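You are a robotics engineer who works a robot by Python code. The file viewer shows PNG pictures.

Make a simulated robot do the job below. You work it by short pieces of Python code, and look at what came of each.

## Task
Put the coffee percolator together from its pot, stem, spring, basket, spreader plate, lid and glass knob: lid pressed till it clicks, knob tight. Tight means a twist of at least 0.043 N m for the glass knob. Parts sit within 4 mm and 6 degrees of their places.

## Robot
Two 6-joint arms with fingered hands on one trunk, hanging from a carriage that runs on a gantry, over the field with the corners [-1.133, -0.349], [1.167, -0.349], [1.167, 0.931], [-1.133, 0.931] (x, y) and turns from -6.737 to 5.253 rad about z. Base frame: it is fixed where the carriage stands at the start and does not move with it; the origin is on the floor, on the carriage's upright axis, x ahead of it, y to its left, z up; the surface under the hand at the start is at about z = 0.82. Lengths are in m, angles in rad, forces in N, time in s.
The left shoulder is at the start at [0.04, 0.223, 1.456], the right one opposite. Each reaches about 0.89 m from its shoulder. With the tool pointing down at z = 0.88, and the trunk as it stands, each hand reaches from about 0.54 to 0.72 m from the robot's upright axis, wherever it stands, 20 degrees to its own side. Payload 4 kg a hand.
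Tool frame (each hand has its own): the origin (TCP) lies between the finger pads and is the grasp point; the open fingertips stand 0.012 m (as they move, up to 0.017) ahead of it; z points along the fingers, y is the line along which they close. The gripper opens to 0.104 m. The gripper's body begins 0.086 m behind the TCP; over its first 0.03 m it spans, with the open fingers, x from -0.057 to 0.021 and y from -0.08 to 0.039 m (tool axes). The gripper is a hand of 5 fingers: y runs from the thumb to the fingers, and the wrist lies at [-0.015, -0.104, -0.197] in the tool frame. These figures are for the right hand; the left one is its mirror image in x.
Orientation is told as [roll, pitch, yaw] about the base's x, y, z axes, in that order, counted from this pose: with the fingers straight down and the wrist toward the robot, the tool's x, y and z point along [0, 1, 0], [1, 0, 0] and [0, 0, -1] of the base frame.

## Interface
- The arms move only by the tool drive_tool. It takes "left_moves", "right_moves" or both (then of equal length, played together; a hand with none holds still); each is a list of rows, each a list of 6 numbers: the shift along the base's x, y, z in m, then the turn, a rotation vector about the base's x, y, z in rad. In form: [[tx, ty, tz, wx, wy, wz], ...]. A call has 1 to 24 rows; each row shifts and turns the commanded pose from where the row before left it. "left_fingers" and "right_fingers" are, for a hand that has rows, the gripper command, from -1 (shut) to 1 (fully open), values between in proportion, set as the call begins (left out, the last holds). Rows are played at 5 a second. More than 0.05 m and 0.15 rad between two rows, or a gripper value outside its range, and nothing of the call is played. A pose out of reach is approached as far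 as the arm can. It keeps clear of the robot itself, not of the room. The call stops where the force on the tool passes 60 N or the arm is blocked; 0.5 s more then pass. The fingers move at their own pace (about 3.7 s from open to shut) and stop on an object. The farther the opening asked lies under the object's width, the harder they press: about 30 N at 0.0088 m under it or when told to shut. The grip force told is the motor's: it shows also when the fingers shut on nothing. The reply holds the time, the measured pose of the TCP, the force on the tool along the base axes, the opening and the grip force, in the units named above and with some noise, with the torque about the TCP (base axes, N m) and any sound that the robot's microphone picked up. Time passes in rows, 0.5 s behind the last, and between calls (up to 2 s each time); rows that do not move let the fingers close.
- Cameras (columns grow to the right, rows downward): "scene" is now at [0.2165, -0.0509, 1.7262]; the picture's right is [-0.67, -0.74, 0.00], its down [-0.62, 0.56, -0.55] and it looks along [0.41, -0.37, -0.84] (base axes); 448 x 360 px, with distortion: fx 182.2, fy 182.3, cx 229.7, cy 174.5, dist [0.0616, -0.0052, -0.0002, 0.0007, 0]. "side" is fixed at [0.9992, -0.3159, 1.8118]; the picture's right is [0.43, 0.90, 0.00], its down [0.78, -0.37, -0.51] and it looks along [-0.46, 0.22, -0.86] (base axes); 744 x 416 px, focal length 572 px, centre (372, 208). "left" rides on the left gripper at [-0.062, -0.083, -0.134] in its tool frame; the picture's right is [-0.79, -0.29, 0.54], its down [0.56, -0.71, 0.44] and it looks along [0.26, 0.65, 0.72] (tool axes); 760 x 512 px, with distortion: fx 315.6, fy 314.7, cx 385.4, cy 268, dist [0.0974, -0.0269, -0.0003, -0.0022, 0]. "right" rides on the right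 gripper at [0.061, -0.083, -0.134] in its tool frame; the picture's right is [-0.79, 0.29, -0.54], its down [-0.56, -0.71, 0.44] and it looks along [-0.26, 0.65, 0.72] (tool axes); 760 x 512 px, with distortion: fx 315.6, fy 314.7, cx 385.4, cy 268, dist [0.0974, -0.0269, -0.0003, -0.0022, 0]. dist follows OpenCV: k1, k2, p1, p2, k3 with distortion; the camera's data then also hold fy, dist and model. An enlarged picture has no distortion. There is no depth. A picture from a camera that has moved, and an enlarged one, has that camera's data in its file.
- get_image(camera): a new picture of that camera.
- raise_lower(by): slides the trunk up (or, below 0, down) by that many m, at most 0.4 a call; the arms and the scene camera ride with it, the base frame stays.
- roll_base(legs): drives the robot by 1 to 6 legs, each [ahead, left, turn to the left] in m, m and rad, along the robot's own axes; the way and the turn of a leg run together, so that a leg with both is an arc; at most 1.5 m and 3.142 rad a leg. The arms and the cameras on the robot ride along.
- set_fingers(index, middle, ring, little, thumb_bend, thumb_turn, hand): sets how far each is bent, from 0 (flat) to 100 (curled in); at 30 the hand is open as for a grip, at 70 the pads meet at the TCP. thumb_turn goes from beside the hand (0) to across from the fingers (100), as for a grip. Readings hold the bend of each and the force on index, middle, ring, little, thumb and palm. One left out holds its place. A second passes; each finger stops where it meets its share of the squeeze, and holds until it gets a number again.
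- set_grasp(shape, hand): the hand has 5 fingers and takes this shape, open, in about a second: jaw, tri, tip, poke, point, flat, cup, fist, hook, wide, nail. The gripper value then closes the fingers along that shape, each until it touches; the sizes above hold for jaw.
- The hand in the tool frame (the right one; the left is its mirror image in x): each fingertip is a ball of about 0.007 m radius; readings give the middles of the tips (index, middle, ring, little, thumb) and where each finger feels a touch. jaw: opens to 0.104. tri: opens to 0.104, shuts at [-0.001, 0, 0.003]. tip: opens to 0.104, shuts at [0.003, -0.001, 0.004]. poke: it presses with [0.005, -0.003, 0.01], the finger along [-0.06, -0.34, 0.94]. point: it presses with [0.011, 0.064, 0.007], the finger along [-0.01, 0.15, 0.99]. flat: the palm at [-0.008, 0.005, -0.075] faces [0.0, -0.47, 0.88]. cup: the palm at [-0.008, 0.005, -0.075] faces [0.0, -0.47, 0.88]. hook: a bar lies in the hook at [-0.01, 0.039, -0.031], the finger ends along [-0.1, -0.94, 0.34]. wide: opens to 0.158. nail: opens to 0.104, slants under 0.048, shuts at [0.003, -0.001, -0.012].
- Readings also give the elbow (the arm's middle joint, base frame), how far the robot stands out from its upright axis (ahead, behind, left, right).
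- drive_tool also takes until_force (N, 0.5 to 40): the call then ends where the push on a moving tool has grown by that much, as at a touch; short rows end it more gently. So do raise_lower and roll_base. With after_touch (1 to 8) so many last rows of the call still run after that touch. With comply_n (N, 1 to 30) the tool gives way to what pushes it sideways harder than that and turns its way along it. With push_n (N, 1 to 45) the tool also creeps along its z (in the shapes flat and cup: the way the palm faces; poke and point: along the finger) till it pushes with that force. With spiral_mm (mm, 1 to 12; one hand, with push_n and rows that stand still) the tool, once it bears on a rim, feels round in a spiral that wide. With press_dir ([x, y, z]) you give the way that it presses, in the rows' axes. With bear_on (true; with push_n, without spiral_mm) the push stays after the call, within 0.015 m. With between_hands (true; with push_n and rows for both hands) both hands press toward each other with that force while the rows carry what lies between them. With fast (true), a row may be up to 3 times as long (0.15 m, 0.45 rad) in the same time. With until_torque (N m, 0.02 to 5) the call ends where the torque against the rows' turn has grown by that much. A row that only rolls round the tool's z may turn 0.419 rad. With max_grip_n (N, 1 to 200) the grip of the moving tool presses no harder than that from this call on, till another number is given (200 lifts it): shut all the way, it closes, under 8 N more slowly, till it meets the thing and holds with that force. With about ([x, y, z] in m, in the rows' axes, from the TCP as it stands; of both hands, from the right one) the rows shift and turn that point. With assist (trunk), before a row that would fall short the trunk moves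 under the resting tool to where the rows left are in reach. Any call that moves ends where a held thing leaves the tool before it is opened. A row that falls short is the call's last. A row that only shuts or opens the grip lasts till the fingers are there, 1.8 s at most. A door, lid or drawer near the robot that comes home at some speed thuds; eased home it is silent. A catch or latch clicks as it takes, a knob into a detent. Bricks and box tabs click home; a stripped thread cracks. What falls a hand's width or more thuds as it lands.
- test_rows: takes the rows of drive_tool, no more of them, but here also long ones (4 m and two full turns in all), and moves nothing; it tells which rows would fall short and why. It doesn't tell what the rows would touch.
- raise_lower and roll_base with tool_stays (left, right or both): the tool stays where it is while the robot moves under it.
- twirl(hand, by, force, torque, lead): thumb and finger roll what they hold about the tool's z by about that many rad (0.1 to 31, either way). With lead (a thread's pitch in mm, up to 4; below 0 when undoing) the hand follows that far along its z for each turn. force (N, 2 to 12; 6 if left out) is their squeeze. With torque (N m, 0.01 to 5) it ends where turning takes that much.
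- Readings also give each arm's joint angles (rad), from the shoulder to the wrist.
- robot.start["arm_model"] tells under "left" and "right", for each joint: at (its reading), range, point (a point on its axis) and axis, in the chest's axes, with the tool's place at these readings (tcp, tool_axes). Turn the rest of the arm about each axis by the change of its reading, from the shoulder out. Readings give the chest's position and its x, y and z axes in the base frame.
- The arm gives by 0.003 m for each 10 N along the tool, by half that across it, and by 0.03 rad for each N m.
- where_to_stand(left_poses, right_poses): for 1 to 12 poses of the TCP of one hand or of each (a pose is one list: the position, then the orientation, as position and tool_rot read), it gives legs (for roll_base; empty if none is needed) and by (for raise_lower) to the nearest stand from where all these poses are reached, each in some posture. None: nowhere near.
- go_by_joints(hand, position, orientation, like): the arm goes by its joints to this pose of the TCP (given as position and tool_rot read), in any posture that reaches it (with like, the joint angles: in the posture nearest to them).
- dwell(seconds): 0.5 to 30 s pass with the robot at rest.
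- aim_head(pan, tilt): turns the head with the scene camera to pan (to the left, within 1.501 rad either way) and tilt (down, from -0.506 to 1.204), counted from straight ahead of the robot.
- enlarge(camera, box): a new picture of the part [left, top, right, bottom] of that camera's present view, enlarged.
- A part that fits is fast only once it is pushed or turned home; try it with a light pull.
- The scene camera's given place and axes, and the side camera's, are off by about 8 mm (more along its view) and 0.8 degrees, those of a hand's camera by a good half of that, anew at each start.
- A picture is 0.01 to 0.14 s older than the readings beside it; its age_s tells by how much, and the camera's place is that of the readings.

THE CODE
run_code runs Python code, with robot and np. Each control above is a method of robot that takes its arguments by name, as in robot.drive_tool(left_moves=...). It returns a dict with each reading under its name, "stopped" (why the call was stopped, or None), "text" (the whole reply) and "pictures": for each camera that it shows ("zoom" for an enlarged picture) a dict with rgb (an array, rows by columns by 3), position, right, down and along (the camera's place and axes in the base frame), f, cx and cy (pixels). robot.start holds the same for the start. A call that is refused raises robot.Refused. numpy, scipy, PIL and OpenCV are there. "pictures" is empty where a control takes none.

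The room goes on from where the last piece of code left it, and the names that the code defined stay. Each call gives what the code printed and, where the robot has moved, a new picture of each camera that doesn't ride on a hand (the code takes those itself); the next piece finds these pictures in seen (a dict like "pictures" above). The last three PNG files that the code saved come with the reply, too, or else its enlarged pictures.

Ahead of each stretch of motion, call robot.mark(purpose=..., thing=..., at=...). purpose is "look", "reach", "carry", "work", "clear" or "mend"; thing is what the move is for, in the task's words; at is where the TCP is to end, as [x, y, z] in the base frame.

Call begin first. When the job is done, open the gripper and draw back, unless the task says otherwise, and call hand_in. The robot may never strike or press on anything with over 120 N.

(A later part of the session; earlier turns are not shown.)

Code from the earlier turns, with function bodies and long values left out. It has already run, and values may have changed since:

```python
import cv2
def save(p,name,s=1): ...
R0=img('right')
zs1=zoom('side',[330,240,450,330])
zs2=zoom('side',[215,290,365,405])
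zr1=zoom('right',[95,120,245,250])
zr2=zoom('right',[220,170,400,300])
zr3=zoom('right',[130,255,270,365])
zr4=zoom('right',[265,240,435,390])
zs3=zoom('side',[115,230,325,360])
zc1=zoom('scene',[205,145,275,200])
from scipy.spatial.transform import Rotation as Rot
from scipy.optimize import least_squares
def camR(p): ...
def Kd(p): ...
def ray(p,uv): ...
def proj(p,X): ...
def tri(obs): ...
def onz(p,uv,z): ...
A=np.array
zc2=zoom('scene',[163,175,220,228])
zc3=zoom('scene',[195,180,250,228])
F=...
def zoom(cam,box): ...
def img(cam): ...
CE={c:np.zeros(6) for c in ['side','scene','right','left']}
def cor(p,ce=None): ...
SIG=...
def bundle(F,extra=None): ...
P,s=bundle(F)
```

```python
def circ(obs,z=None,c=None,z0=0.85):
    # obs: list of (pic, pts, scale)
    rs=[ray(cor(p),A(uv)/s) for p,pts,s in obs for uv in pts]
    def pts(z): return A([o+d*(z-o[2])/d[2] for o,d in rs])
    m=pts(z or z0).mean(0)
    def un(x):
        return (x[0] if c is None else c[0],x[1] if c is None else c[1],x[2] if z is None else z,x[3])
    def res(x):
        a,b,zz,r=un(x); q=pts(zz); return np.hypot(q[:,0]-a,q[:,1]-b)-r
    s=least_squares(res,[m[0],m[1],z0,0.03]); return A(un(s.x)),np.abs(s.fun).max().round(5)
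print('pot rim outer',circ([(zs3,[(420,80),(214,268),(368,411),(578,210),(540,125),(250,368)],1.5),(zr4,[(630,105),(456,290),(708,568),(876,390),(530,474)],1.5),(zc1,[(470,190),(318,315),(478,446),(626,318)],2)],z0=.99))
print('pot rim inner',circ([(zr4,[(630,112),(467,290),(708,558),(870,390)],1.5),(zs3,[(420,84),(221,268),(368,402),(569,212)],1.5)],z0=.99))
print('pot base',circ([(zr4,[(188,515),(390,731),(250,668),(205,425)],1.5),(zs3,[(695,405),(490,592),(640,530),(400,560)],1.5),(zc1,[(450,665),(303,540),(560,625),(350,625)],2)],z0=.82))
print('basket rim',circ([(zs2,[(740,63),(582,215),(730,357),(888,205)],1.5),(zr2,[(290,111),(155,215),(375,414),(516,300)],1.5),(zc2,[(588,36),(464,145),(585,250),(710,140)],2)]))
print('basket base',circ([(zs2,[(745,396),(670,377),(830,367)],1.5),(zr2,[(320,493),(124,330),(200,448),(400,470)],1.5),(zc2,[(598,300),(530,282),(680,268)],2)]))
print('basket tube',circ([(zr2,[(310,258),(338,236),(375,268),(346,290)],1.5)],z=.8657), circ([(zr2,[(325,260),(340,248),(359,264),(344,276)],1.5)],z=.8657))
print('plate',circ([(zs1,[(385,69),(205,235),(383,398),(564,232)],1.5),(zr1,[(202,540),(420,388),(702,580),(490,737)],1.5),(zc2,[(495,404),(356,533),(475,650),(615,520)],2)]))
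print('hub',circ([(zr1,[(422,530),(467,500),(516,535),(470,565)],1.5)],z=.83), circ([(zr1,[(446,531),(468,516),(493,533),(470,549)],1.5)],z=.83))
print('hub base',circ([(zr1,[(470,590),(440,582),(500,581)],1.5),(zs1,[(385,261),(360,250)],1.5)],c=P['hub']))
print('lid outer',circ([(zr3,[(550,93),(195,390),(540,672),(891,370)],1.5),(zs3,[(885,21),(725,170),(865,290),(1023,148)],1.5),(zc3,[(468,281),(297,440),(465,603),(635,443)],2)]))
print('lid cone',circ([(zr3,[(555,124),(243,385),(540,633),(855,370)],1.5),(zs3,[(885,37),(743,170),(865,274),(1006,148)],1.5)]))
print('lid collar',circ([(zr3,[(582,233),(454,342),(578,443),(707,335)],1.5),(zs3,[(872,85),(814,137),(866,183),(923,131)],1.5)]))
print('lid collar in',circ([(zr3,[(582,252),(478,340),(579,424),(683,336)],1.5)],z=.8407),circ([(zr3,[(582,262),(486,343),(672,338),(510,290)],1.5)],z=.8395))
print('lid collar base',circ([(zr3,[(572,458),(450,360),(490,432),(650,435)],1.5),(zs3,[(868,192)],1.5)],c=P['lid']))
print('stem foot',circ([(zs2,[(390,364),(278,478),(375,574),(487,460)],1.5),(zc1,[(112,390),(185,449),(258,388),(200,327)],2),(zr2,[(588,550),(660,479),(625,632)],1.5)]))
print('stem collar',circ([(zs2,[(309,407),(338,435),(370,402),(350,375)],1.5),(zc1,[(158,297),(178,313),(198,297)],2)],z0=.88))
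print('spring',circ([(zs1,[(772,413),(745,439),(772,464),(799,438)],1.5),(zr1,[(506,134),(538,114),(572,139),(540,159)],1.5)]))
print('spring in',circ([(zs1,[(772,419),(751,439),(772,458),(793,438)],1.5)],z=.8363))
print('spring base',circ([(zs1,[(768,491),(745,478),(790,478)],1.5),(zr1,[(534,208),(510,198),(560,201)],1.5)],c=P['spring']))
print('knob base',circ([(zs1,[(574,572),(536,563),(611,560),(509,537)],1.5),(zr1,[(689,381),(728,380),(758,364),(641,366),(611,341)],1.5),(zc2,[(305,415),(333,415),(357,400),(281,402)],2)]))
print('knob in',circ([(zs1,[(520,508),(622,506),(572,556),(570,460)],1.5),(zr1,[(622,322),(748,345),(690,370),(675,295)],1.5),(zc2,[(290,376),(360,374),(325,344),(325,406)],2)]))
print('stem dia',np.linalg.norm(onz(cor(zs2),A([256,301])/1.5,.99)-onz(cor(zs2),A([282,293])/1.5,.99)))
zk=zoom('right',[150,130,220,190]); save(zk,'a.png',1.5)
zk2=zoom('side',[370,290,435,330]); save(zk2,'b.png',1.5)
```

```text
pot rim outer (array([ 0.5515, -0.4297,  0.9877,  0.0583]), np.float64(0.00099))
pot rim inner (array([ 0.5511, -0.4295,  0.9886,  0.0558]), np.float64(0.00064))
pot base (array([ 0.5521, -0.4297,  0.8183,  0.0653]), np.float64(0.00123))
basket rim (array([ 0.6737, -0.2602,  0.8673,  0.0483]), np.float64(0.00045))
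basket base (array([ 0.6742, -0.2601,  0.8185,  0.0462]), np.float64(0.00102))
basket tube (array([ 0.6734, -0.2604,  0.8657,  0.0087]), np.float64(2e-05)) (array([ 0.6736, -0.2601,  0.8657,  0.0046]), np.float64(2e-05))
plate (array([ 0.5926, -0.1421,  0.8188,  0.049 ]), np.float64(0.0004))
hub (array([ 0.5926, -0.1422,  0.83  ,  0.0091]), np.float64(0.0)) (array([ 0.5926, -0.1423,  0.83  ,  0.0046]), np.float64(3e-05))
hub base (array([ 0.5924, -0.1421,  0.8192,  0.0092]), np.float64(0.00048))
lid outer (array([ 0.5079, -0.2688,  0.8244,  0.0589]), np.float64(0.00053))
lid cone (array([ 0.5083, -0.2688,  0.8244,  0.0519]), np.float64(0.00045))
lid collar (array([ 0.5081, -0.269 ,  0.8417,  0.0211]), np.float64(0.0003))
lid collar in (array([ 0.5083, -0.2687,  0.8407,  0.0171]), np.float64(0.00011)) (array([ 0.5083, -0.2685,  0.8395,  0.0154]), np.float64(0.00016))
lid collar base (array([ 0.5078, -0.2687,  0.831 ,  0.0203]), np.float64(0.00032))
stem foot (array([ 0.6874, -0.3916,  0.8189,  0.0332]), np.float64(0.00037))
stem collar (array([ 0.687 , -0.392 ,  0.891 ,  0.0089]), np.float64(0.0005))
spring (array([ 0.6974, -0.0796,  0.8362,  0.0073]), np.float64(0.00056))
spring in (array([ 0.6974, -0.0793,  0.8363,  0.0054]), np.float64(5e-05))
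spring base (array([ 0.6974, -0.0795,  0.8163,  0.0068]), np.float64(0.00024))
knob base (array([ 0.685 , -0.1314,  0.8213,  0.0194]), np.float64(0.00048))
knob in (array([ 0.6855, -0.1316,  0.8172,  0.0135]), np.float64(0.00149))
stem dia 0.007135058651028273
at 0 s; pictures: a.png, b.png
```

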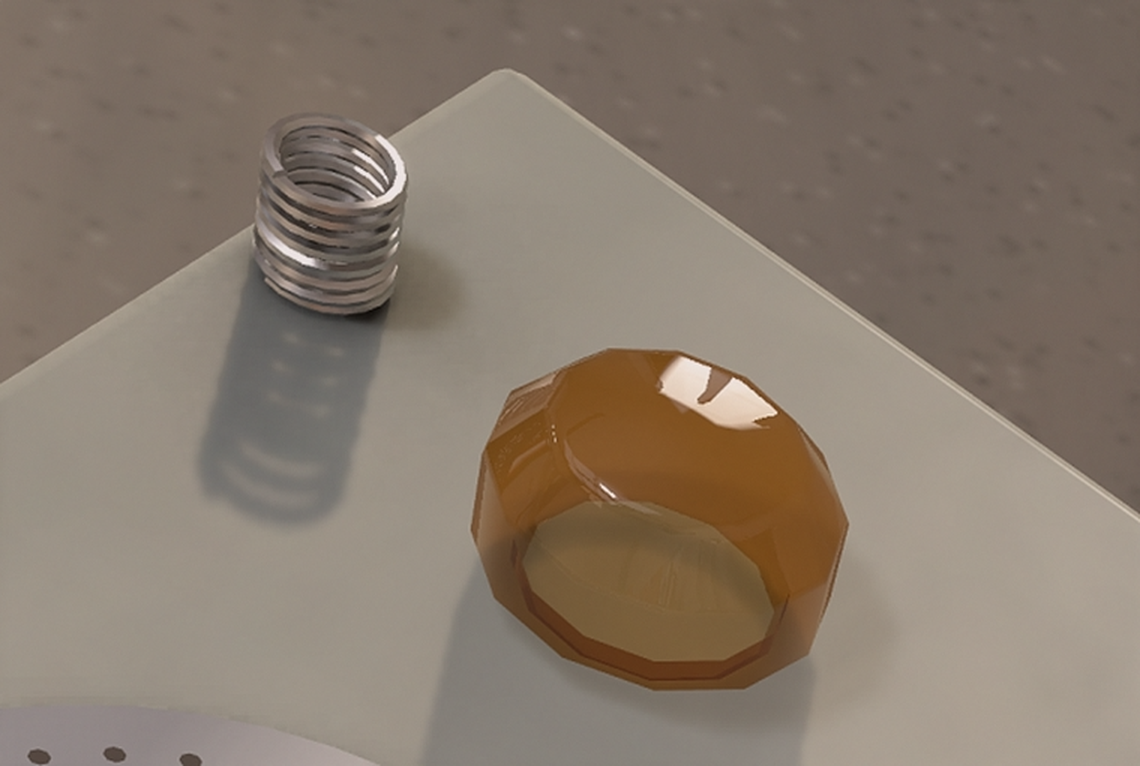

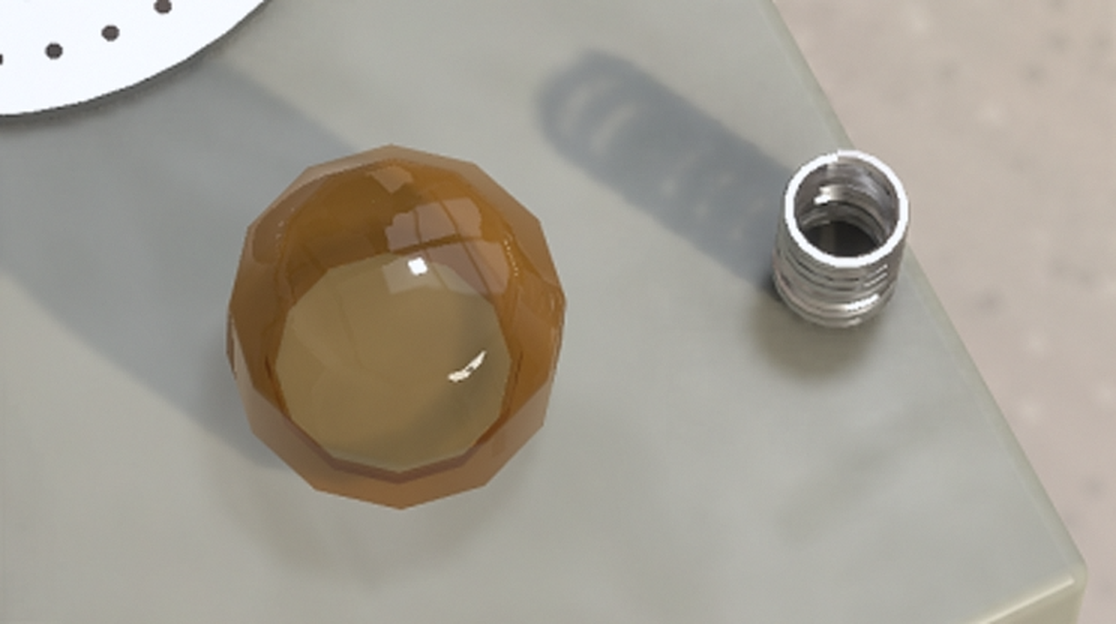

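```python
S0=robot.start['pictures']['side']; S0['cam']='side'; C0=robot.start['pictures']['scene']; C0['cam']='scene'
print('table back edge',onz(cor(S0),(2,215),.816),onz(cor(S0),(25,340),.816),onz(cor(C0),(257,141),.816))
print('wall floor',onz(cor(C0),(175,128),0),onz(cor(C0),(195,146),0),onz(cor(C0),(112,157),0))
print('board',onz(cor(S0),(345,190),.825),onz(cor(S0),(172,252),.825))
AM=robot.start['arm_model']
R0t=A([[0,1,0],[1,0,0],[0,0,-1.]]).T
def Rtool(rpy): return Rot.from_euler('xyz',rpy).as_matrix()@R0t
def fk(q,h='right'):
    m=AM[h]; R=np.eye(3); t=np.zeros(3); pts=[]
    for i in range(7):
        p=A(m['point'][i]); ax=A(m['axis'][i]); pts.append(R@p+t)
        if np.linalg.norm(ax)<.5: continue
        Ri=Rot.from_rotvec(ax/np.linalg.norm(ax)*(q[i]-m['at'][i])).as_matrix()
        t=R@(p-Ri@p)+t; R=R@Ri
    return R@A(m['tcp'])+t,R@A(m['tool_axes']).T,A(pts)
def ik(pos,rpy,chest=(0,0,1.456),head=0,q0=None,h='right'):
    m=AM[h]; Rc=Rot.from_euler('z',head).as_matrix(); pc=Rc.T@(A(pos)-A(chest)); Rt=Rc.T@Rtool(rpy)
    idx=[0,1,3,4,5,6]; q0=A(m['at'] if q0 is None else q0); lo=A(m['range'])[idx,0]; hi=A(m['range'])[idx,1]
    def full(x): q=np.zeros(7); q[idx]=x; return q
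    def res(x):
        p,R,_=fk(full(x),h); return np.r_[p-pc,0.3*Rot.from_matrix(R@Rt.T).as_rotvec()]
    s=least_squares(res,np.clip(q0[idx],lo+1e-4,hi-1e-4),bounds=(lo,hi)); q=full(s.x)
    return q,np.linalg.norm(s.fun),(fk(q,h)[2]@Rc.T+A(chest))
T={'stem':(0.687,-0.392,0.985),'stemup':(0.687,-0.392,1.18),'potup':(0.5515,-0.43,1.18),'pot':(0.5515,-0.43,0.96),'spring':(0.697,-0.0795,0.835),'basket':(0.674,-0.26,0.86),'plate':(0.5926,-0.142,0.83),'lid':(0.508,-0.269,0.84),'knob':(0.685,-0.131,0.835)}
for chest in [(0,0,1.456),(0.08,0,1.456),(0.1,-0.05,1.40)]:
  for yaw in [-0.4,0,0.4]:
    print(chest,yaw)
    for k,v in T.items():
        q,e,pts=ik(v,(0,0,yaw),chest); print('  ',k,q.round(2),round(e,4),'elbow',pts[3].round(2))
print(robot.where_to_stand(right_poses=[list(v)+[0,0,0] for v in T.values()])['text'])
```

```text
table back edge [ 0.1579 -0.7482  0.816 ] [ 0.4456 -0.7458  0.816 ] [ 0.7238 -0.7503  0.816 ]
wall floor [ 2.0719 -0.741   0.    ] [ 1.6412 -0.7502  0.    ] [ 2.1438  0.0689 -0.    ]
board [ 0.4094 -0.1009  0.825 ] [ 0.3939 -0.4596  0.825 ]
(0, 0, 1.456) -0.4
   stem [-1.15  2.57  0.    1.58  0.22 -0.29  2.7 ] 0.1352 elbow [ 0.32 -0.41  1.55]
   stemup [-1.02  2.57  0.    1.5   0.41 -0.15  2.49] 0.0478 elbow [ 0.3  -0.41  1.58]
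   potup [-0.8   2.32  0.    1.94  0.6  -0.51  2.08] 0.0 elbow [ 0.23 -0.47  1.6 ]
   pot [ 0.23  0.29  0.    1.43  0.04 -1.07  0.41] 0.0 elbow [ 0.14 -0.32  1.14]
   spring [ 0.8  -0.26  0.    0.03 -1.21 -0.49  1.53] 0.0589 elbow [ 0.3  -0.13  1.25]
   basket [ 0.84 -0.05  0.    0.04 -0.84 -0.38  1.14] 0.0084 elbow [ 0.32 -0.21  1.25]
   plate [ 0.46 -0.25  0.    0.58 -0.91 -0.62  1.09] 0.0 elbow [ 0.21 -0.14  1.17]
   lid [ 0.11 -0.08  0.    1.22 -0.45 -0.76  0.62] 0.0 elbow [ 0.11 -0.19  1.12]
   knob [ 0.79 -0.2   0.    0.03 -1.15 -0.46  1.47] 0.0406 elbow [ 0.3  -0.15  1.24]
(0, 0, 1.456) 0
   stem [-1.15  2.57  0.    1.46 -0.42 -0.16  3.  ] 0.1392 elbow [ 0.32 -0.41  1.55]
   stemup [-1.04  2.57  0.    1.36  0.43  0.14  2.15] 0.032 elbow [ 0.3  -0.41  1.58]
   potup [-0.78  2.21  0.    1.86  0.52 -0.23  1.7 ] 0.0 elbow [ 0.21 -0.5   1.58]
   pot [ 0.23  0.4   0.    1.44  0.42 -1.04 -0.06] 0.0 elbow [ 0.14 -0.36  1.15]
   spring [ 0.81 -0.24  0.    0.03 -0.96 -0.27  0.97] 0.0499 elbow [ 0.3  -0.14  1.25]
   basket [ 0.84 -0.02  0.    0.18 -0.05 -0.36  0.05] 0.0061 elbow [ 0.32 -0.22  1.25]
   plate [ 0.42 -0.21  0.    0.75 -0.41 -0.55  0.3 ] 0.0 elbow [ 0.2  -0.15  1.16]
   lid [ 0.1  -0.    0.    1.31 -0.   -0.76  0.  ] 0.0 elbow [ 0.1  -0.22  1.12]
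   knob [ 0.8  -0.18  0.    0.06 -0.74 -0.26  0.75] 0.0336 elbow [ 0.3  -0.16  1.24]
(0, 0, 1.456) 0.4
   stem [-1.15  2.57  0.    1.58  1.69  0.32  0.52] 0.1426 elbow [ 0.32 -0.41  1.55]
   stemup [-1.12  2.57  0.    1.25  0.79  0.44  1.49] 0.0235 elbow [ 0.31 -0.41  1.55]
   potup [-0.78  2.3   0.    1.85  1.46  0.03  0.53] 0.0061 elbow [ 0.22 -0.48  1.6 ]
   pot [ 0.3   0.48  0.    1.36  0.79 -1.11 -0.56] 0.0 elbow [ 0.16 -0.38  1.17]
   spring [ 0.83 -0.22  0.    0.19  0.06 -0.36 -0.33] 0.0513 elbow [ 0.31 -0.15  1.25]
   basket [ 0.85  0.05  0.    0.27  0.54 -0.56 -0.8 ] 0.0163 elbow [ 0.32 -0.24  1.25]
   plate [ 0.46 -0.15  0.    0.81  0.14 -0.67 -0.46] 0.0 elbow [ 0.22 -0.17  1.16]
   lid [ 0.14  0.09  0.    1.32  0.42 -0.89 -0.55] 0.0 elbow [ 0.12 -0.25  1.12]
   knob [ 0.83 -0.15  0.    0.22  0.22 -0.4  -0.5 ] 0.0367 elbow [ 0.31 -0.17  1.25]
(0.08, 0, 1.456) -0.4
   stem [ 0.4   0.18  0.    1.3  -0.07 -1.1   0.39] 0.0 elbow [ 0.28 -0.28  1.16]
   stemup [-0.91  2.57  0.    1.79  0.64 -0.37  2.27] 0.0035 elbow [ 0.37 -0.41  1.61]
   potup [-0.6   1.92  0.    2.21  0.57 -0.84  1.77] 0.0 elbow [ 0.21 -0.55  1.54]
   pot [-0.04  0.38  0.    1.72  0.08 -1.1   0.51] 0.0 elbow [ 0.14 -0.35  1.14]
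   spring [ 0.73 -0.29  0.    0.03 -1.28 -0.55  1.6 ] 0.0029 elbow [ 0.36 -0.12  1.23]
   basket [ 0.38 -0.08  0.    0.91 -0.49 -0.74  0.68] 0.0 elbow [ 0.27 -0.19  1.15]
   plate [ 0.15 -0.31  0.    1.03 -0.85 -0.71  0.88] 0.0 elbow [ 0.2  -0.12  1.14]
   lid [-0.13 -0.1   0.    1.48 -0.45 -0.78  0.59] 0.0 elbow [ 0.11 -0.19  1.11]
   knob [ 0.52 -0.26  0.    0.48 -0.96 -0.61  1.16] 0.0 elbow [ 0.31 -0.14  1.18]
(0.08, 0, 1.456) 0
   stem [-1.15  2.48  0.    1.55 -0.52 -0.21  3.  ] 0.0996 elbow [ 0.38 -0.43  1.54]
   stemup [-0.93  2.46  0.    1.59 -0.04 -0.02  2.5 ] 0.0007 elbow [ 0.35 -0.44  1.59]
   potup [-0.47  1.72  0.    2.17  0.76 -0.68  1.1 ] 0.0 elbow [ 0.17 -0.56  1.49]
   pot [-0.06  0.51  0.    1.73  0.46 -1.01  0.09] 0.0 elbow [ 0.13 -0.39  1.16]
   spring [ 0.59 -0.28  0.    0.38 -0.74 -0.42  0.68] 0.0 elbow [ 0.33 -0.13  1.2 ]
   basket [ 0.37 -0.02  0.    1.01 -0.03 -0.73  0.02] 0.0 elbow [ 0.27 -0.22  1.15]
   plate [ 0.13 -0.26  0.    1.17 -0.37 -0.67  0.17] 0.0 elbow [ 0.19 -0.13  1.13]
   lid [-0.14 -0.    0.    1.57 -0.   -0.78 -0.  ] 0.0 elbow [ 0.1  -0.22  1.11]
   knob [ 0.47 -0.23  0.    0.67 -0.45 -0.53  0.35] 0.0 elbow [ 0.3  -0.15  1.17]
(0.08, 0, 1.456) 0.4
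   stem [-1.15  2.57  0.    1.7   2.03  0.34  0.17] 0.0979 elbow [ 0.4  -0.41  1.55]
   stemup [-0.94  2.49  0.    1.66  1.15  0.19  1.01] 0.0 elbow [ 0.36 -0.43  1.59]
   potup [-0.42  1.76  0.    2.09  1.29 -0.48  0.34] 0.0 elbow [ 0.17 -0.56  1.5 ]
   pot [-0.01  0.62  0.    1.67  0.86 -1.03 -0.4 ] 0.0 elbow [ 0.15 -0.42  1.18]
   spring [ 0.62 -0.24  0.    0.48 -0.01 -0.5  -0.32] 0.0 elbow [ 0.34 -0.14  1.2 ]
   basket [ 0.42  0.06  0.    0.99  0.4  -0.85 -0.59] 0.0 elbow [ 0.29 -0.24  1.16]
   plate [ 0.16 -0.18  0.    1.23  0.1  -0.8  -0.47] 0.0 elbow [ 0.2  -0.16  1.13]
   lid [-0.11  0.11  0.    1.59  0.41 -0.9  -0.52] 0.0 elbow [ 0.11 -0.26  1.11]
   knob [ 0.51 -0.17  0.    0.73  0.12 -0.64 -0.44] 0.0 elbow [ 0.31 -0.17  1.17]
(0.1, -0.05, 1.4) -0.4
   stem [-1.15  2.57  0.    1.76  0.11 -0.46  2.82] 0.0473 elbow [ 0.42 -0.46  1.49]
   stemup [-0.72  2.57  0.    2.    0.69 -0.46  2.24] 0.0213 elbow [ 0.35 -0.46  1.6 ]
   potup [-0.43  1.99  0.    2.41  0.71 -0.99  1.8 ] 0.0 elbow [ 0.23 -0.59  1.51]
   pot [-0.07  0.29  0.    1.98 -0.01 -1.33  0.51] 0.0 elbow [ 0.15 -0.37  1.07]
   spring [ 0.55 -0.4   0.    0.49 -1.04 -0.74  1.21] 0.0207 elbow [ 0.33 -0.14  1.15]
   basket [ 0.28 -0.21  0.    1.23 -0.54 -0.95  0.59] 0.0 elbow [ 0.26 -0.2   1.08]
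   plate [ 0.09 -0.4   0.    1.22 -0.81 -0.81  0.73] 0.0293 elbow [ 0.2  -0.14  1.09]
   lid [-0.21 -0.28  0.    1.72 -0.55 -0.91  0.46] 0.0 elbow [ 0.1  -0.18  1.07]
   knob [ 0.38 -0.39  0.    0.86 -0.91 -0.82  0.94] 0.0 elbow [ 0.28 -0.14  1.12]
(0.1, -0.05, 1.4) 0
   stem [-1.15  2.57  0.    1.61 -0.44 -0.26  3.  ] 0.0404 elbow [ 0.42 -0.46  1.49]
   stemup [-0.74  2.52  0.    1.9   0.57 -0.2   1.97] 0.0 elbow [ 0.35 -0.47  1.59]
   potup [-0.27  1.68  0.    2.37  0.86 -0.92  1.1 ] 0.0 elbow [ 0.18 -0.61  1.43]
   pot [-0.11  0.48  0.    2.    0.36 -1.21  0.21] 0.0 elbow [ 0.14 -0.43  1.09]
   spring [ 0.44 -0.4   0.    0.79 -0.64 -0.68  0.44] 0.0085 elbow [ 0.3  -0.14  1.13]
   basket [ 0.26 -0.14  0.    1.33 -0.15 -0.95  0.04] 0.0 elbow [ 0.26 -0.23  1.08]
   plate [ 0.05 -0.4   0.    1.39 -0.44 -0.81  0.09] 0.0099 elbow [ 0.19 -0.14  1.09]
   lid [-0.22 -0.17  0.    1.81 -0.14 -0.95 -0.05] 0.0 elbow [ 0.1  -0.21  1.06]
   knob [ 0.34 -0.36  0.    1.02 -0.51 -0.76  0.27] 0.0 elbow [ 0.28 -0.15  1.11]
(0.1, -0.05, 1.4) 0.4
   stem [-1.15  2.57  0.    1.71  1.83  0.38  0.36] 0.0615 elbow [ 0.42 -0.46  1.49]
   stemup [-0.76  2.47  0.    1.8   0.69  0.1   1.47] 0.0002 elbow [ 0.35 -0.49  1.58]
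   potup [-0.07  1.47  0.    2.28  1.23 -0.98  0.37] 0.0005 elbow [ 0.17 -0.62  1.36]
   pot [-0.1   0.64  0.    1.96  0.76 -1.15 -0.18] 0.0 elbow [ 0.14 -0.48  1.12]
   spring [ 0.44 -0.37  0.    0.92 -0.18 -0.77 -0.25] 0.0 elbow [ 0.3  -0.15  1.12]
   basket [ 0.3  -0.04  0.    1.34  0.23 -1.05 -0.45] 0.0 elbow [ 0.27 -0.26  1.08]
   plate [ 0.07 -0.34  0.    1.47 -0.08 -0.95 -0.46] 0.0 elbow [ 0.19 -0.16  1.08]
   lid [-0.19 -0.03  0.    1.85  0.24 -1.07 -0.47] 0.0 elbow [ 0.11 -0.26  1.06]
   knob [ 0.37 -0.29  0.    1.09 -0.06 -0.86 -0.35] 0.0 elbow [ 0.29 -0.17  1.1 ]
legs: [[0.075, 0.15, 0.0]]
by: -0.2
at 0 s; pictures: scene, side
```

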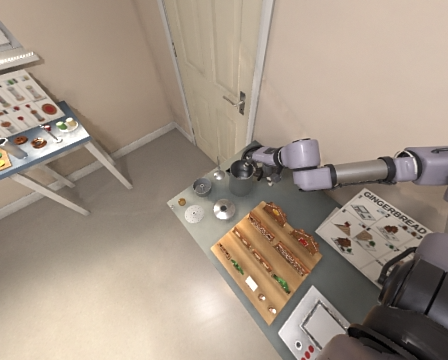

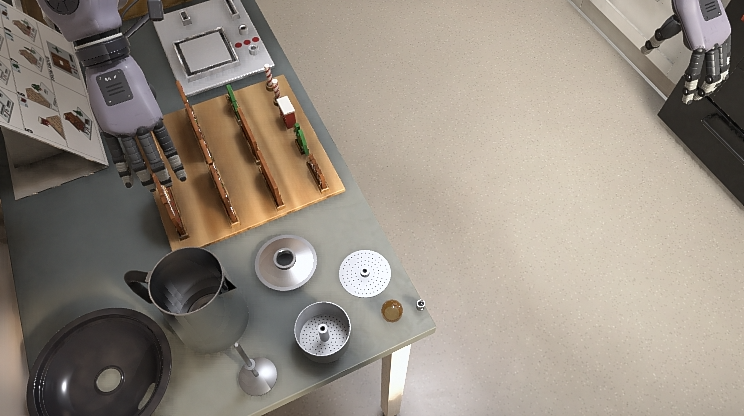

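```python
idx=[0,1,3,4,5,6]
def jac(q,h='right'):
    p0,R0_,_=fk(q,h); J=[]
    for i in idx:
        qq=q.copy(); qq[i]+=1e-5; p,R,_=fk(qq,h); J.append(np.r_[(p-p0),0.3*Rot.from_matrix(R@R0_.T).as_rotvec()]/1e-5)
    return A(J).T,p0,R0_
rng=A(AM['right']['range'])
def step_ik(q,pc,Rt):
    for _ in range(6):
        J,p,R=jac(q); e=np.r_[pc-p,0.3*Rot.from_matrix(Rt@R.T).as_rotvec()]
        if np.linalg.norm(e)<2e-4: break
        dq=np.linalg.solve(J.T@J+1e-5*np.eye(6),J.T@e); q=q.copy(); q[idx]+=np.clip(dq,-.3,.3)
    return q,np.linalg.norm(e),np.linalg.svd(J)[1][-1]
def simpath(way,q,n=4):
    # way: (pos,yaw,chest,head)
    out=[]
    for a,b in zip(way[:-1],way[1:]):
        for t in np.linspace(0,1,n+1)[1:]:
            v=[A(x)*(1-t)+A(y)*t for x,y in zip(a,b)]
            Rc=Rot.from_euler('z',float(v[3])).as_matrix()
            q,e,sv=step_ik(q,Rc.T@(v[0]-v[2]),Rc.T@Rtool((0,0,float(v[1]))))
            el=fk(q)[2][3]@Rc.T+v[2]
            out.append(np.r_[e,sv,np.min(np.minimum(q-rng[:,0],rng[:,1]-q)[idx]),el,q])
    return A(out)
import time; t0=time.time()
q0=A(AM['right']['at'])
for ch in [(0.1,0,1.456),(0.15,0.03,1.456),(0.15,0.03,1.5),(0.18,0.03,1.52),(0.2,0.05,1.53),(0.15,0.08,1.48)]:
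  for hd in [0,-0.2]:
   for yaw in [-0.3,0,0.3]:
    way=[((0.42,-0.38,1.156),0,(0,0,1.456),0)]
    Rc=Rot.from_euler('z',hd).as_matrix()
    way.append((Rc@A([0.42,-0.38,-0.3])+A(ch),hd,ch,hd))
    for k in ['stem','stemup','potup','pot','spring','basket','plate','lid','knob']: way.append((T[k],yaw,ch,hd))
    o=simpath(way,q0,3); print(ch,hd,yaw,'err',o[:,0].max().round(4),'sv',o[:,1].min().round(3),o[:,1].argmin(),'lim',o[:,2].min().round(2),'elbow y',o[:,4].min().round(2),'z',o[:,5].min().round(2))
print(time.time()-t0)
save(img('left'),'a.png')
```

```text
(0.1, 0, 1.456) 0 -0.3 err 0.0002 sv 0.017 0 lim -0.81 elbow y -0.57 z 1.3
(0.1, 0, 1.456) 0 0 err 0.0937 sv 0.003 9 lim -3.28 elbow y -0.57 z 1.3
(0.1, 0, 1.456) 0 0.3 err 0.2408 sv 0.002 7 lim -0.15 elbow y -0.57 z 1.11
(0.1, 0, 1.456) -0.2 -0.3 err 0.0067 sv 0.002 5 lim -1.9 elbow y -0.57 z 1.12
(0.1, 0, 1.456) -0.2 0 err 0.0008 sv 0.001 19 lim -2.33 elbow y -0.57 z 1.24
(0.1, 0, 1.456) -0.2 0.3 err 0.2903 sv 0.005 11 lim -1.85 elbow y -0.57 z 1.11
(0.15, 0.03, 1.456) 0 -0.3 err 0.1697 sv 0.001 10 lim -0.25 elbow y -0.56 z 1.11
(0.15, 0.03, 1.456) 0 0 err 0.2325 sv 0.004 7 lim -0.71 elbow y -0.56 z 1.33
(0.15, 0.03, 1.456) 0 0.3 err 0.2049 sv 0.002 4 lim -0.2 elbow y -0.56 z 1.11
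(0.15, 0.03, 1.456) -0.2 -0.3 err 0.0002 sv 0.016 0 lim -0.88 elbow y -0.56 z 1.31
(0.15, 0.03, 1.456) -0.2 0 err 0.0019 sv 0.003 11 lim -3.27 elbow y -0.56 z 1.31
(0.15, 0.03, 1.456) -0.2 0.3 err 0.5206 sv 0.001 12 lim -0.28 elbow y -0.56 z 1.41
(0.15, 0.03, 1.5) 0 -0.3 err 0.1028 sv 0.005 11 lim -0.39 elbow y -0.56 z 1.16
(0.15, 0.03, 1.5) 0 0 err 0.0831 sv 0.0 12 lim -1.18 elbow y -0.56 z 1.16
(0.15, 0.03, 1.5) 0 0.3 err 0.3686 sv 0.002 8 lim -0.89 elbow y -0.56 z 1.32
(0.15, 0.03, 1.5) -0.2 -0.3 err 0.0005 sv 0.016 0 lim -1.06 elbow y -0.56 z 1.28
(0.15, 0.03, 1.5) -0.2 0 err 0.0304 sv 0.007 10 lim -1.76 elbow y -0.56 z 1.28
(0.15, 0.03, 1.5) -0.2 0.3 err 0.4264 sv 0.006 4 lim -0.7 elbow y -0.56 z 1.37
(0.18, 0.03, 1.52) 0 -0.3 err 0.2112 sv 0.009 10 lim -0.93 elbow y -0.56 z 1.33
(0.18, 0.03, 1.52) 0 0 err 0.3361 sv 0.002 13 lim -0.92 elbow y -0.56 z 1.33
(0.18, 0.03, 1.52) 0 0.3 err 0.3083 sv 0.001 8 lim -0.26 elbow y -0.56 z 1.18
(0.18, 0.03, 1.52) -0.2 -0.3 err 0.0004 sv 0.016 0 lim -1.07 elbow y -0.56 z 1.3
(0.18, 0.03, 1.52) -0.2 0 err 0.0823 sv 0.009 9 lim -1.27 elbow y -0.56 z 1.3
(0.18, 0.03, 1.52) -0.2 0.3 err 0.0693 sv 0.003 17 lim -2.02 elbow y -0.56 z 1.3
(0.2, 0.05, 1.53) 0 -0.3 err 0.1846 sv 0.012 10 lim -0.46 elbow y -0.55 z 1.19
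(0.2, 0.05, 1.53) 0 0 err 0.2361 sv 0.006 11 lim -0.63 elbow y -0.55 z 1.19
(0.2, 0.05, 1.53) 0 0.3 err 0.3289 sv 0.002 8 lim -0.14 elbow y -0.55 z 1.19
(0.2, 0.05, 1.53) -0.2 -0.3 err 0.0003 sv 0.016 0 lim -1.04 elbow y -0.55 z 1.31
(0.2, 0.05, 1.53) -0.2 0 err 0.0413 sv 0.003 10 lim -1.13 elbow y -0.55 z 1.31
(0.2, 0.05, 1.53) -0.2 0.3 err 0.0926 sv 0.006 17 lim -1.48 elbow y -0.55 z 1.3
(0.15, 0.08, 1.48) 0 -0.3 err 0.1963 sv 0.017 0 lim -0.49 elbow y -0.54 z 1.14
(0.15, 0.08, 1.48) 0 0 err 1.0553 sv 0.012 6 lim -2.16 elbow y -0.54 z 1.42
(0.15, 0.08, 1.48) 0 0.3 err 0.3033 sv 0.0 8 lim -0.03 elbow y -0.54 z 1.14
(0.15, 0.08, 1.48) -0.2 -0.3 err 0.0327 sv 0.001 9 lim -3.31 elbow y -0.54 z 1.3
(0.15, 0.08, 1.48) -0.2 0 err 0.1532 sv 0.003 4 lim -2.04 elbow y -0.54 z 1.3
(0.15, 0.08, 1.48) -0.2 0.3 err 0.6172 sv 0.003 10 lim -0.36 elbow y -0.54 z 1.42
5.0890233516693115
at 0 s; pictures: a.png
```

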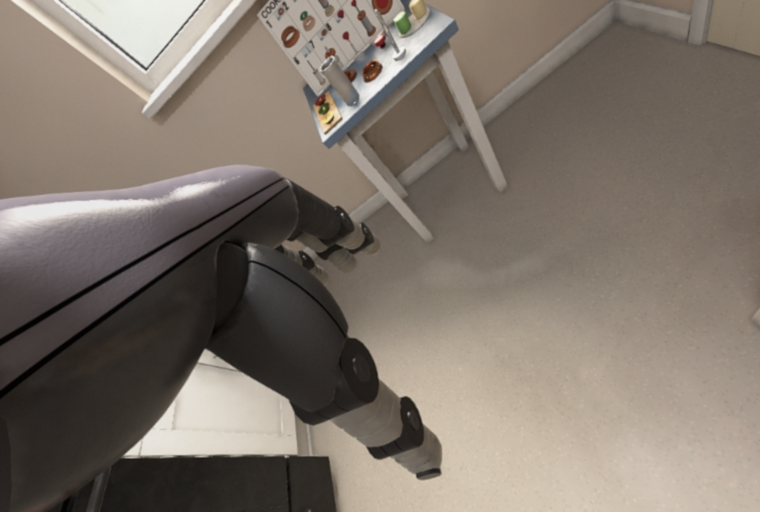

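```python
qd=A([0.2,0.3,0,1.4,0.2,-1.0,0.1])
res_=[]
for cx in [0.08,0.12,0.16,0.2]:
 for cy in [0.0,0.06]:
  for cz in [1.456,1.5,1.54]:
   for hd in [0,-0.25]:
    for yaw in [-0.3,0]:
     ch=(cx,cy,cz)
     q,e,_=ik(T['stem'],(0,0,yaw),ch,hd,qd)
     way=[(T[k],yaw,ch,hd) for k in ['stem','stemup','potup','pot','spring','basket','plate','lid','knob']]
     o=simpath(way,q,3)
     res_.append((o[:,1].min() if o[:,0].max()<1e-3 and o[:,2].min()>0 else 0,ch,hd,yaw,o[:,1].argmin(),o[:,2].min().round(2),o[:,4].min().round(2),o[2::3,1].round(3)))
res_.sort(key=lambda r:-r[0])
for r in res_[:25]: print(r)
```

```text
(np.float64(0.040592208620785095), (0.2, 0.06, 1.5), -0.25, 0, np.int64(11), np.float64(0.01), np.float64(-0.43), array([0.123, 0.054, 0.119, 0.041, 0.102, 0.081, 0.11 , 0.059]))
(np.float64(0.03684919437808444), (0.2, 0.06, 1.5), -0.25, -0.3, np.int64(11), np.float64(0.01), np.float64(-0.39), array([0.127, 0.06 , 0.129, 0.037, 0.078, 0.054, 0.091, 0.044]))
(np.float64(0.02613880199328219), (0.08, 0.0, 1.456), 0, 0, np.int64(11), np.float64(0.12), np.float64(-0.52), array([0.121, 0.036, 0.124, 0.026, 0.101, 0.083, 0.117, 0.054]))
(np.float64(0.021689668316352495), (0.08, 0.06, 1.456), 0, -0.3, np.int64(5), np.float64(0.17), np.float64(-0.48), array([0.12 , 0.022, 0.128, 0.036, 0.089, 0.082, 0.108, 0.054]))
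(np.float64(0.019106542708432154), (0.12, 0.06, 1.456), -0.25, 0, np.int64(11), np.float64(0.02), np.float64(-0.37), array([0.135, 0.09 , 0.132, 0.019, 0.087, 0.088, 0.123, 0.048]))
(np.float64(0.011223202740628614), (0.08, 0.0, 1.456), 0, -0.3, np.int64(11), np.float64(0.09), np.float64(-0.47), array([0.128, 0.05 , 0.131, 0.011, 0.084, 0.074, 0.101, 0.045]))
(np.float64(0.009350646623409866), (0.16, 0.06, 1.5), -0.25, 0, np.int64(11), np.float64(0.06), np.float64(-0.38), array([0.139, 0.079, 0.122, 0.009, 0.087, 0.074, 0.109, 0.037]))
(np.float64(0.00772299157008341), (0.12, 0.06, 1.456), -0.25, -0.3, np.int64(11), np.float64(0.02), np.float64(-0.33), array([0.142, 0.092, 0.138, 0.008, 0.073, 0.068, 0.106, 0.036]))
(0, (0.08, 0.0, 1.456), -0.25, -0.3, np.int64(13), np.float64(-0.24), np.float64(-0.3), array([0.136, 0.111, 0.14 , 0.006, 0.036, 0.053, 0.091, 0.008]))
(0, (0.08, 0.0, 1.456), -0.25, 0, np.int64(12), np.float64(-0.04), np.float64(-0.34), array([0.132, 0.106, 0.14 , 0.025, 0.047, 0.062, 0.114, 0.008]))
(0, (0.08, 0.0, 1.5), 0, -0.3, np.int64(12), np.float64(-0.21), np.float64(-0.44), array([0.134, 0.064, 0.131, 0.012, 0.051, 0.053, 0.08 , 0.008]))
(0, (0.08, 0.0, 1.5), 0, 0, np.int64(12), np.float64(-0.97), np.float64(-0.49), array([0.128, 0.053, 0.119, 0.001, 0.025, 0.035, 0.035, 0.004]))
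(0, (0.08, 0.0, 1.5), -0.25, -0.3, np.int64(22), np.float64(-0.88), np.float64(-0.31), array([0.133, 0.119, 0.132, 0.009, 0.006, 0.029, 0.069, 0.024]))
(0, (0.08, 0.0, 1.5), -0.25, 0, np.int64(23), np.float64(-0.1), np.float64(-0.33), array([0.129, 0.115, 0.13 , 0.011, 0.007, 0.028, 0.095, 0.003]))
(0, (0.08, 0.0, 1.54), 0, -0.3, np.int64(14), np.float64(-0.86), np.float64(-0.42), array([0.139, 0.078, 0.12 , 0.007, 0.002, 0.037, 0.079, 0.002]))
(0, (0.08, 0.0, 1.54), 0, 0, np.int64(14), np.float64(-0.63), np.float64(-0.47), array([0.134, 0.07 , 0.109, 0.004, 0.   , 0.054, 0.049, 0.009]))
(0, (0.08, 0.0, 1.54), -0.25, -0.3, np.int64(15), np.float64(-0.66), np.float64(-0.3), array([0.128, 0.127, 0.118, 0.001, 0.001, 0.011, 0.057, 0.004]))
(0, (0.08, 0.0, 1.54), -0.25, 0, np.int64(22), np.float64(-0.09), np.float64(-0.32), array([0.124, 0.124, 0.116, 0.012, 0.006, 0.003, 0.073, 0.057]))
(0, (0.08, 0.06, 1.456), 0, 0, np.int64(7), np.float64(-1.16), np.float64(-0.5), array([0.112, 0.033, 0.001, 0.005, 0.017, 0.078, 0.085, 0.02 ]))
(0, (0.08, 0.06, 1.456), -0.25, -0.3, np.int64(13), np.float64(-1.01), np.float64(-0.31), array([0.124, 0.113, 0.14 , 0.008, 0.005, 0.048, 0.062, 0.023]))
(0, (0.08, 0.06, 1.456), -0.25, 0, np.int64(23), np.float64(-1.07), np.float64(-0.34), array([0.116, 0.11 , 0.127, 0.024, 0.006, 0.03 , 0.03 , 0.002]))
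(0, (0.08, 0.06, 1.5), 0, -0.3, np.int64(11), np.float64(-0.13), np.float64(-0.45), array([0.125, 0.046, 0.119, 0.001, 0.053, 0.058, 0.086, 0.003]))
(0, (0.08, 0.06, 1.5), 0, 0, np.int64(12), np.float64(-1.29), np.float64(-0.49), array([0.118, 0.03 , 0.102, 0.001, 0.016, 0.018, 0.02 , 0.002]))
(0, (0.08, 0.06, 1.5), -0.25, -0.3, np.int64(11), np.float64(-0.81), np.float64(-0.3), array([0.121, 0.121, 0.127, 0.   , 0.003, 0.032, 0.053, 0.008]))
(0, (0.08, 0.06, 1.5), -0.25, 0, np.int64(23), np.float64(-0.84), np.float64(-0.33), array([0.112, 0.118, 0.113, 0.014, 0.008, 0.032, 0.064, 0.001]))
at 0 s; pictures: none, as the robot has not moved
```

```python
T['potup']=(0.5515,-0.43,1.175);T['stemup']=(0.687,-0.392,1.175)
res_=[]
for cx in [0.10,0.12,0.14,0.16,0.18]:
 for cy in [0.0,0.04,0.08,0.12]:
   for hd in [0,-0.1,-0.2,-0.3]:
     ch=(cx,cy,1.456); yaw=0
     q,e,_=ik(T['stem'],(0,0,yaw),ch,hd,qd)
     way=[(T[k],yaw,ch,hd) for k in ['stem','stemup','potup','pot','spring','basket','plate','lid','knob']]
     o=simpath(way,q,3)
     res_.append((min(o[:,1].min(),o[:,2].min()/2) if o[:,0].max()<1e-3 else 0,ch,hd,o[:,2].min().round(2),o[:,4].min().round(2),o[2::3,1].round(3)))
res_.sort(key=lambda r:-r[0])
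for r in res_[:10]: print(r)
```

```text
(np.float64(0.059259942790170106), (0.14, 0.12, 1.456), -0.2, np.float64(0.12), np.float64(-0.39), array([0.121, 0.065, 0.113, 0.065, 0.098, 0.107, 0.118, 0.082]))
(np.float64(0.05072979345300378), (0.1, 0.12, 1.456), -0.1, np.float64(0.2), np.float64(-0.41), array([0.111, 0.051, 0.103, 0.055, 0.083, 0.105, 0.113, 0.073]))
(np.float64(0.04962527263422675), (0.12, 0.12, 1.456), -0.2, np.float64(0.13), np.float64(-0.37), array([0.117, 0.079, 0.112, 0.05 , 0.082, 0.104, 0.118, 0.068]))
(np.float64(0.047192219383962335), (0.16, 0.12, 1.456), -0.2, np.float64(0.11), np.float64(-0.41), array([0.12 , 0.047, 0.112, 0.075, 0.109, 0.11 , 0.118, 0.09 ]))
(np.float64(0.04570850696570886), (0.1, 0.08, 1.456), -0.1, np.float64(0.14), np.float64(-0.44), array([0.121, 0.054, 0.116, 0.046, 0.095, 0.098, 0.119, 0.067]))
(np.float64(0.037828598210392916), (0.12, 0.04, 1.456), -0.1, np.float64(0.08), np.float64(-0.48), array([0.123, 0.042, 0.122, 0.051, 0.11 , 0.092, 0.121, 0.07 ]))
(np.float64(0.035201357422708024), (0.12, 0.08, 1.456), -0.2, np.float64(0.07), np.float64(-0.39), array([0.129, 0.079, 0.124, 0.041, 0.093, 0.096, 0.122, 0.062]))
(np.float64(0.03461458162377151), (0.1, 0.04, 1.456), -0.1, np.float64(0.09), np.float64(-0.45), array([0.129, 0.06 , 0.125, 0.035, 0.101, 0.089, 0.12 , 0.058]))
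(np.float64(0.02994788004286692), (0.12, 0.08, 1.456), -0.1, np.float64(0.13), np.float64(-0.47), array([0.119, 0.03 , 0.114, 0.061, 0.108, 0.101, 0.119, 0.078]))
(np.float64(0.028583598365831686), (0.14, 0.08, 1.456), -0.2, np.float64(0.06), np.float64(-0.41), array([0.13 , 0.066, 0.123, 0.056, 0.108, 0.099, 0.122, 0.074]))
at 0 s; pictures: none, as the robot has not moved
```

```python
def show(r,keys=('stopped','time_s','right_position','right_tool_rot','right_force','right_moment','right_opening','right_grasp_force','right_finger forces')):
    print(' | '.join(f"{k.replace('right_','')}: {r.get(k)}" for k in keys))
    known=('left_','right_','time_s','trunk','robot x','stands','chest','head pan')
    for l in r['text'].splitlines():
        if not l.startswith(known) or 'touch' in l or 'sound' in l or 'mean' in l: print('   >',l)
robot.mark(purpose='reach',thing='stem',at=[0.687,-0.392,0.985])
r=robot.roll_base(legs=[[0.1275,0.1335,-0.2]])
print(r['text'])
R1=img('right'); save(R1,'a.png')
print({k:v for k,v in R1.items() if k!='rgb'})
```

```text
time_s: 1.8
left_position: [0.8042, 0.4155, 1.106]
left_tool_rot: [0.001, -0.002, -0.203]
left_force: [-0.5, 1.1, -0.8]
left_moment: [0.01, 0.01, -0.01]
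left_opening: 0.1035
left_grasp_force: 0.1
left_shape: jaw
left_bend: [30.0, 30.0, 30.0, 30.0, 30.0, 98.0]
left_finger forces: [0.0, 0.0, 0.1, 0.0, 0.0, 0.0]
left_fingertips: [[-0.011, 0.0577, 0.0024], [0.0101, 0.0597, 0.0045], [0.0317, 0.059, 0.0], [0.055, 0.0542, -0.0186], [0.0005, -0.0597, 0.0014]]
left_joint angles: [0.438, 0.438, 0.0, 1.607, 0.435, -1.396, 0.016]
left_elbow: [0.4082, 0.4421, 1.1877]
right_position: [0.4739, -0.3378, 1.1557]
right_tool_rot: [-0.001, -0.001, -0.201]
right_force: [0.2, 0.3, -0.3]
right_moment: [0.01, -0.01, 0.01]
right_opening: 0.1036
right_grasp_force: 0.1
right_shape: jaw
right_bend: [30.0, 30.0, 30.0, 30.0, 30.0, 98.0]
right_finger forces: [0.0, 0.0, 0.1, 0.0, 0.0, 0.1]
right_fingertips: [[0.0111, 0.0585, 0.0032], [-0.0103, 0.0584, 0.0043], [-0.0315, 0.0585, -0.0001], [-0.0554, 0.0544, -0.0187], [0.0004, -0.0592, 0.0014]]
right_joint angles: [-0.485, 1.48, 0.0, 2.367, 0.564, -0.922, 1.105]
right_elbow: [0.0774, -0.4469, 1.416]
trunk travel left (down, up): [-0.709, 0.091]
robot x, y, heading: [0.1396, 0.1208, -0.2]
stands out: [0.669, 0.094, 0.487, 0.638]
chest position: [0.1389, 0.1194, 1.4565]
chest axes: [[0.9798, -0.1999, 0.0001], [0.1999, 0.9798, 0.0001], [-0.0001, -0.0001, 1.0]]
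head pan, tilt: [-0.733, 0.99]
{'position': array([ 0.4057, -0.2611,  1.2892]), 'right': array([ 0.1241, -0.8306,  0.5428]), 'down': array([-0.8034, -0.4052, -0.4364]), 'along': array([ 0.5824, -0.3819, -0.7176]), 'f': 315.6, 'cx': 385.4, 'cy': 268.0, 'fy': 314.7, 'dist': array([ 0.0974, -0.0269, -0.0003, -0.0022,  0.    ]), 'model': 'radial', 'age_s': 0.129, 'cam': 'right'}
at 2 s; pictures: scene, side, a.png
```

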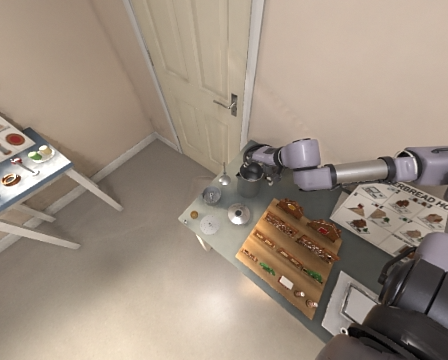

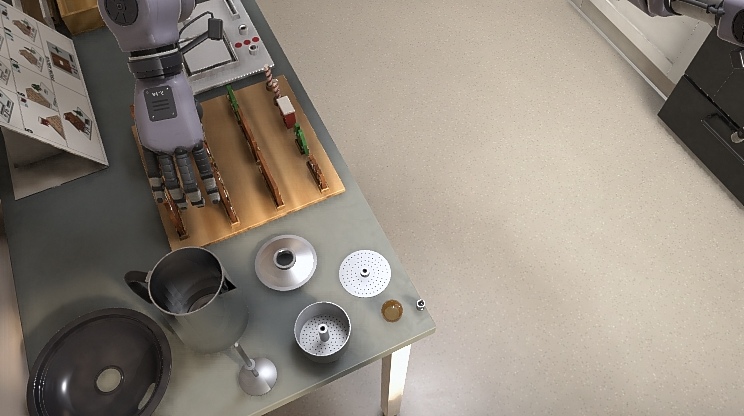

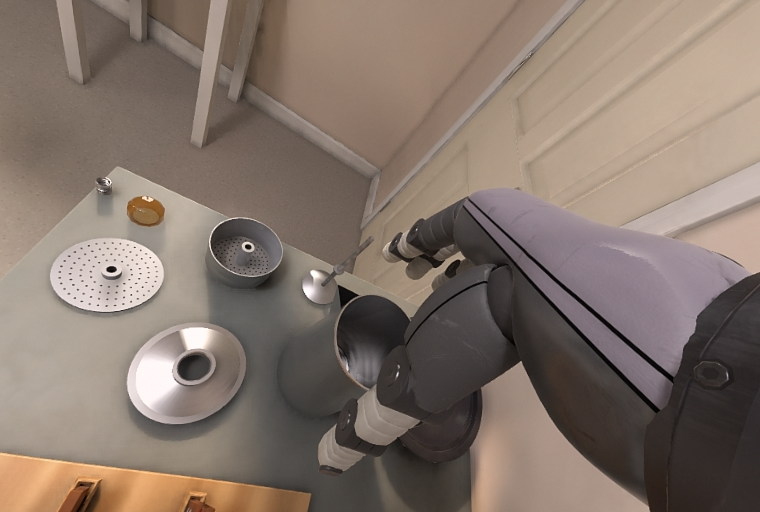

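```python
CH=A([0.1396,0.1203,1.4563]); HD=-0.2005
def zat(cam,X,mag=6,full=None):
    full=full or img(cam); uv=proj(cor(full),X)[0]; h,w=full['rgb'].shape[:2]
    bw,bh=w/mag/2,h/mag/2
    u=np.clip(uv[0],bw,w-bw); v=np.clip(uv[1],bh,h-bh)
    return zoom(cam,[u-bw,v-bh,u+bw,v+bh])
def rect(p,X,half,n=360):
    # picture up = +x, right = -y
    g=(np.arange(n)-n/2)*2*half/n; U,V=np.meshgrid(g,g)
    W=np.c_[X[0]-V.ravel(),X[1]-U.ravel(),np.full(n*n,X[2])]
    uv=proj(cor(p),W).reshape(n,n,2).astype(np.float32)-0.5
    return cv2.remap(p['rgb'],uv[...,0],uv[...,1],cv2.INTER_CUBIC)
from scipy.ndimage import map_coordinates,gaussian_filter
from scipy.optimize import minimize
def fitc(p,X,r,search=0.004,sign=0,dr=0.0003,ang=None,fixr=False):
    q=cor(p); g=gaussian_filter(np.sqrt(p['rgb'].astype(float).mean(2)+5),0.8)
    th=np.linspace(0,2*np.pi,72,endpoint=False) if ang is None else np.radians(ang); cs=np.c_[np.cos(th),np.sin(th),0*th]
    def sc(x):
        c=A(X)+[x[0],x[1],0]; rr=r+(0 if fixr else x[2])
        uv=proj(q,np.r_[c+cs*(rr+dr),c+cs*(rr-dr)])-0.5; v=map_coordinates(g,[uv[:,1],uv[:,0]],order=1,mode='nearest'); d=v[:len(th)]-v[len(th):]
        d=np.sign(d)*np.sqrt(np.abs(d))
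        return -(np.abs(d).mean() if sign==0 else sign*d.mean())
    gs=np.arange(-search,search+1e-9,max(0.0004,search/12))
    best=min(((sc((a,b,0)),a,b) for a in gs for b in gs))
    x0=A([best[1],best[2],0]); s=minimize(sc,x0,method='Nelder-Mead',options={'initial_simplex':np.vstack([x0,x0+0.0003*np.eye(3)]),'xatol':1e-5,'fatol':1e-4})
    c=A(X)+[s.x[0],s.x[1],0]; return c,r+(0 if fixr else s.x[2]),-s.fun
def tile(p,X,half,circles=(),n=360,label='',gam=1.0):
    t=rect(p,X,half,n)
    if gam!=1: t=(255*(t/255.)**gam).astype(np.uint8)
    t=np.ascontiguousarray(t); k=n/(2*half)
    cv2.drawMarker(t,(n//2,n//2),(255,0,0),cv2.MARKER_CROSS,8,1)
    for c,r in circles: cv2.circle(t,(int(16*(n/2-(c[1]-X[1])*k)),int(16*(n/2-(c[0]-X[0])*k))),int(16*r*k),(0,255,0),1,cv2.LINE_AA,4)
    cv2.putText(t,label or p['cam'],(3,14),cv2.FONT_HERSHEY_SIMPLEX,0.5,(255,255,0),1); return t
def tpix(p,X,half,uv,n=360):
    W=A([X[0]-(uv[1]%n-n/2)*2*half/n,X[1]-(uv[0]%n-n/2)*2*half/n,X[2]]); return (p,proj(cor(p),W)[0])
def mont(ts,name,cols=3):
    while len(ts)%cols: ts=ts+[np.zeros_like(ts[0])]
    save(np.vstack([np.hstack(ts[i:i+cols]) for i in range(0,len(ts),cols)]),name)
RAD={'btube':(0.0046,1),'hub':(0.0046,1),'lid':(0.0171,1),'plate':(0.049,-1),'brim':(0.0473,1),'potrim':(0.056,1),'lidrim':(0.0589,-1)}
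P.update(plate=A([0.5926,-0.1421,0.8188]),brim=A([0.6737,-0.2602,0.8668]),potrim=A([0.5513,-0.4296,0.988]),lidrim=A([0.5079,-0.2688,0.8244]))
def observe(cam,names,pics=None,search=0.005):
    full=img(cam) if pics is None else None; ts=[]; out={}
    for i,nm in enumerate(names):
        rr,sg=RAD.get(nm,(0.003,0))
        if pics is None:
            dist=np.linalg.norm(P[nm]-full['position']); mag=min(6,full['rgb'].shape[0]/(3.2*rr/dist*full['f']))
            p=zat(cam,P[nm],mag,full)
        else: p=pics[i]
        if nm in RAD:
            c,r2,s=fitc(p,P[nm],rr,search,sg); print(cam,nm,(c-P[nm])*1000,round(r2,4),round(s,2))
            out[nm]=(p,proj(cor(p),c)[0]); ts.append(tile(p,P[nm],max(0.018,rr*1.2),[(c,r2)],label=cam+nm))
        else:
            out[nm]=(p,None); ts.append(tile(p,P[nm],0.018,label=cam+nm))
    return out,ts
o1,t1=observe('right',['btube','hub','lid','stem','spout','spring'])
o2,t2=observe('scene',['btube','hub','lid','stem','spout','spring'])
o3,t3=observe('side',['btube','hub','lid','stem','spout','spring'])
mont(t1,'a.png');mont(t2,'b.png');mont(t3,'c.png')
```

```text
right btube [ 1.035  -0.3701  0.    ] 0.0045 2.72
right hub [ 1.3376 -0.49    0.    ] 0.0045 2.9
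right lid [ 1.7384 -0.0735  0.    ] 0.0171 1.46
scene btube [-0.4237 -0.7393  0.    ] 0.0043 1.41
scene hub [-0.6733 -0.553   0.    ] 0.0043 1.49
scene lid [-0.5489 -0.2556  0.    ] 0.0158 1.06
side btube [0.2584 0.0108 0.    ] 0.0044 2.84
side hub [ 0.2872 -0.1286  0.    ] 0.0044 2.63
side lid [-0.3059 -0.3411  0.    ] 0.0172 1.09
at 2 s; pictures: a.png, b.png, c.png
```

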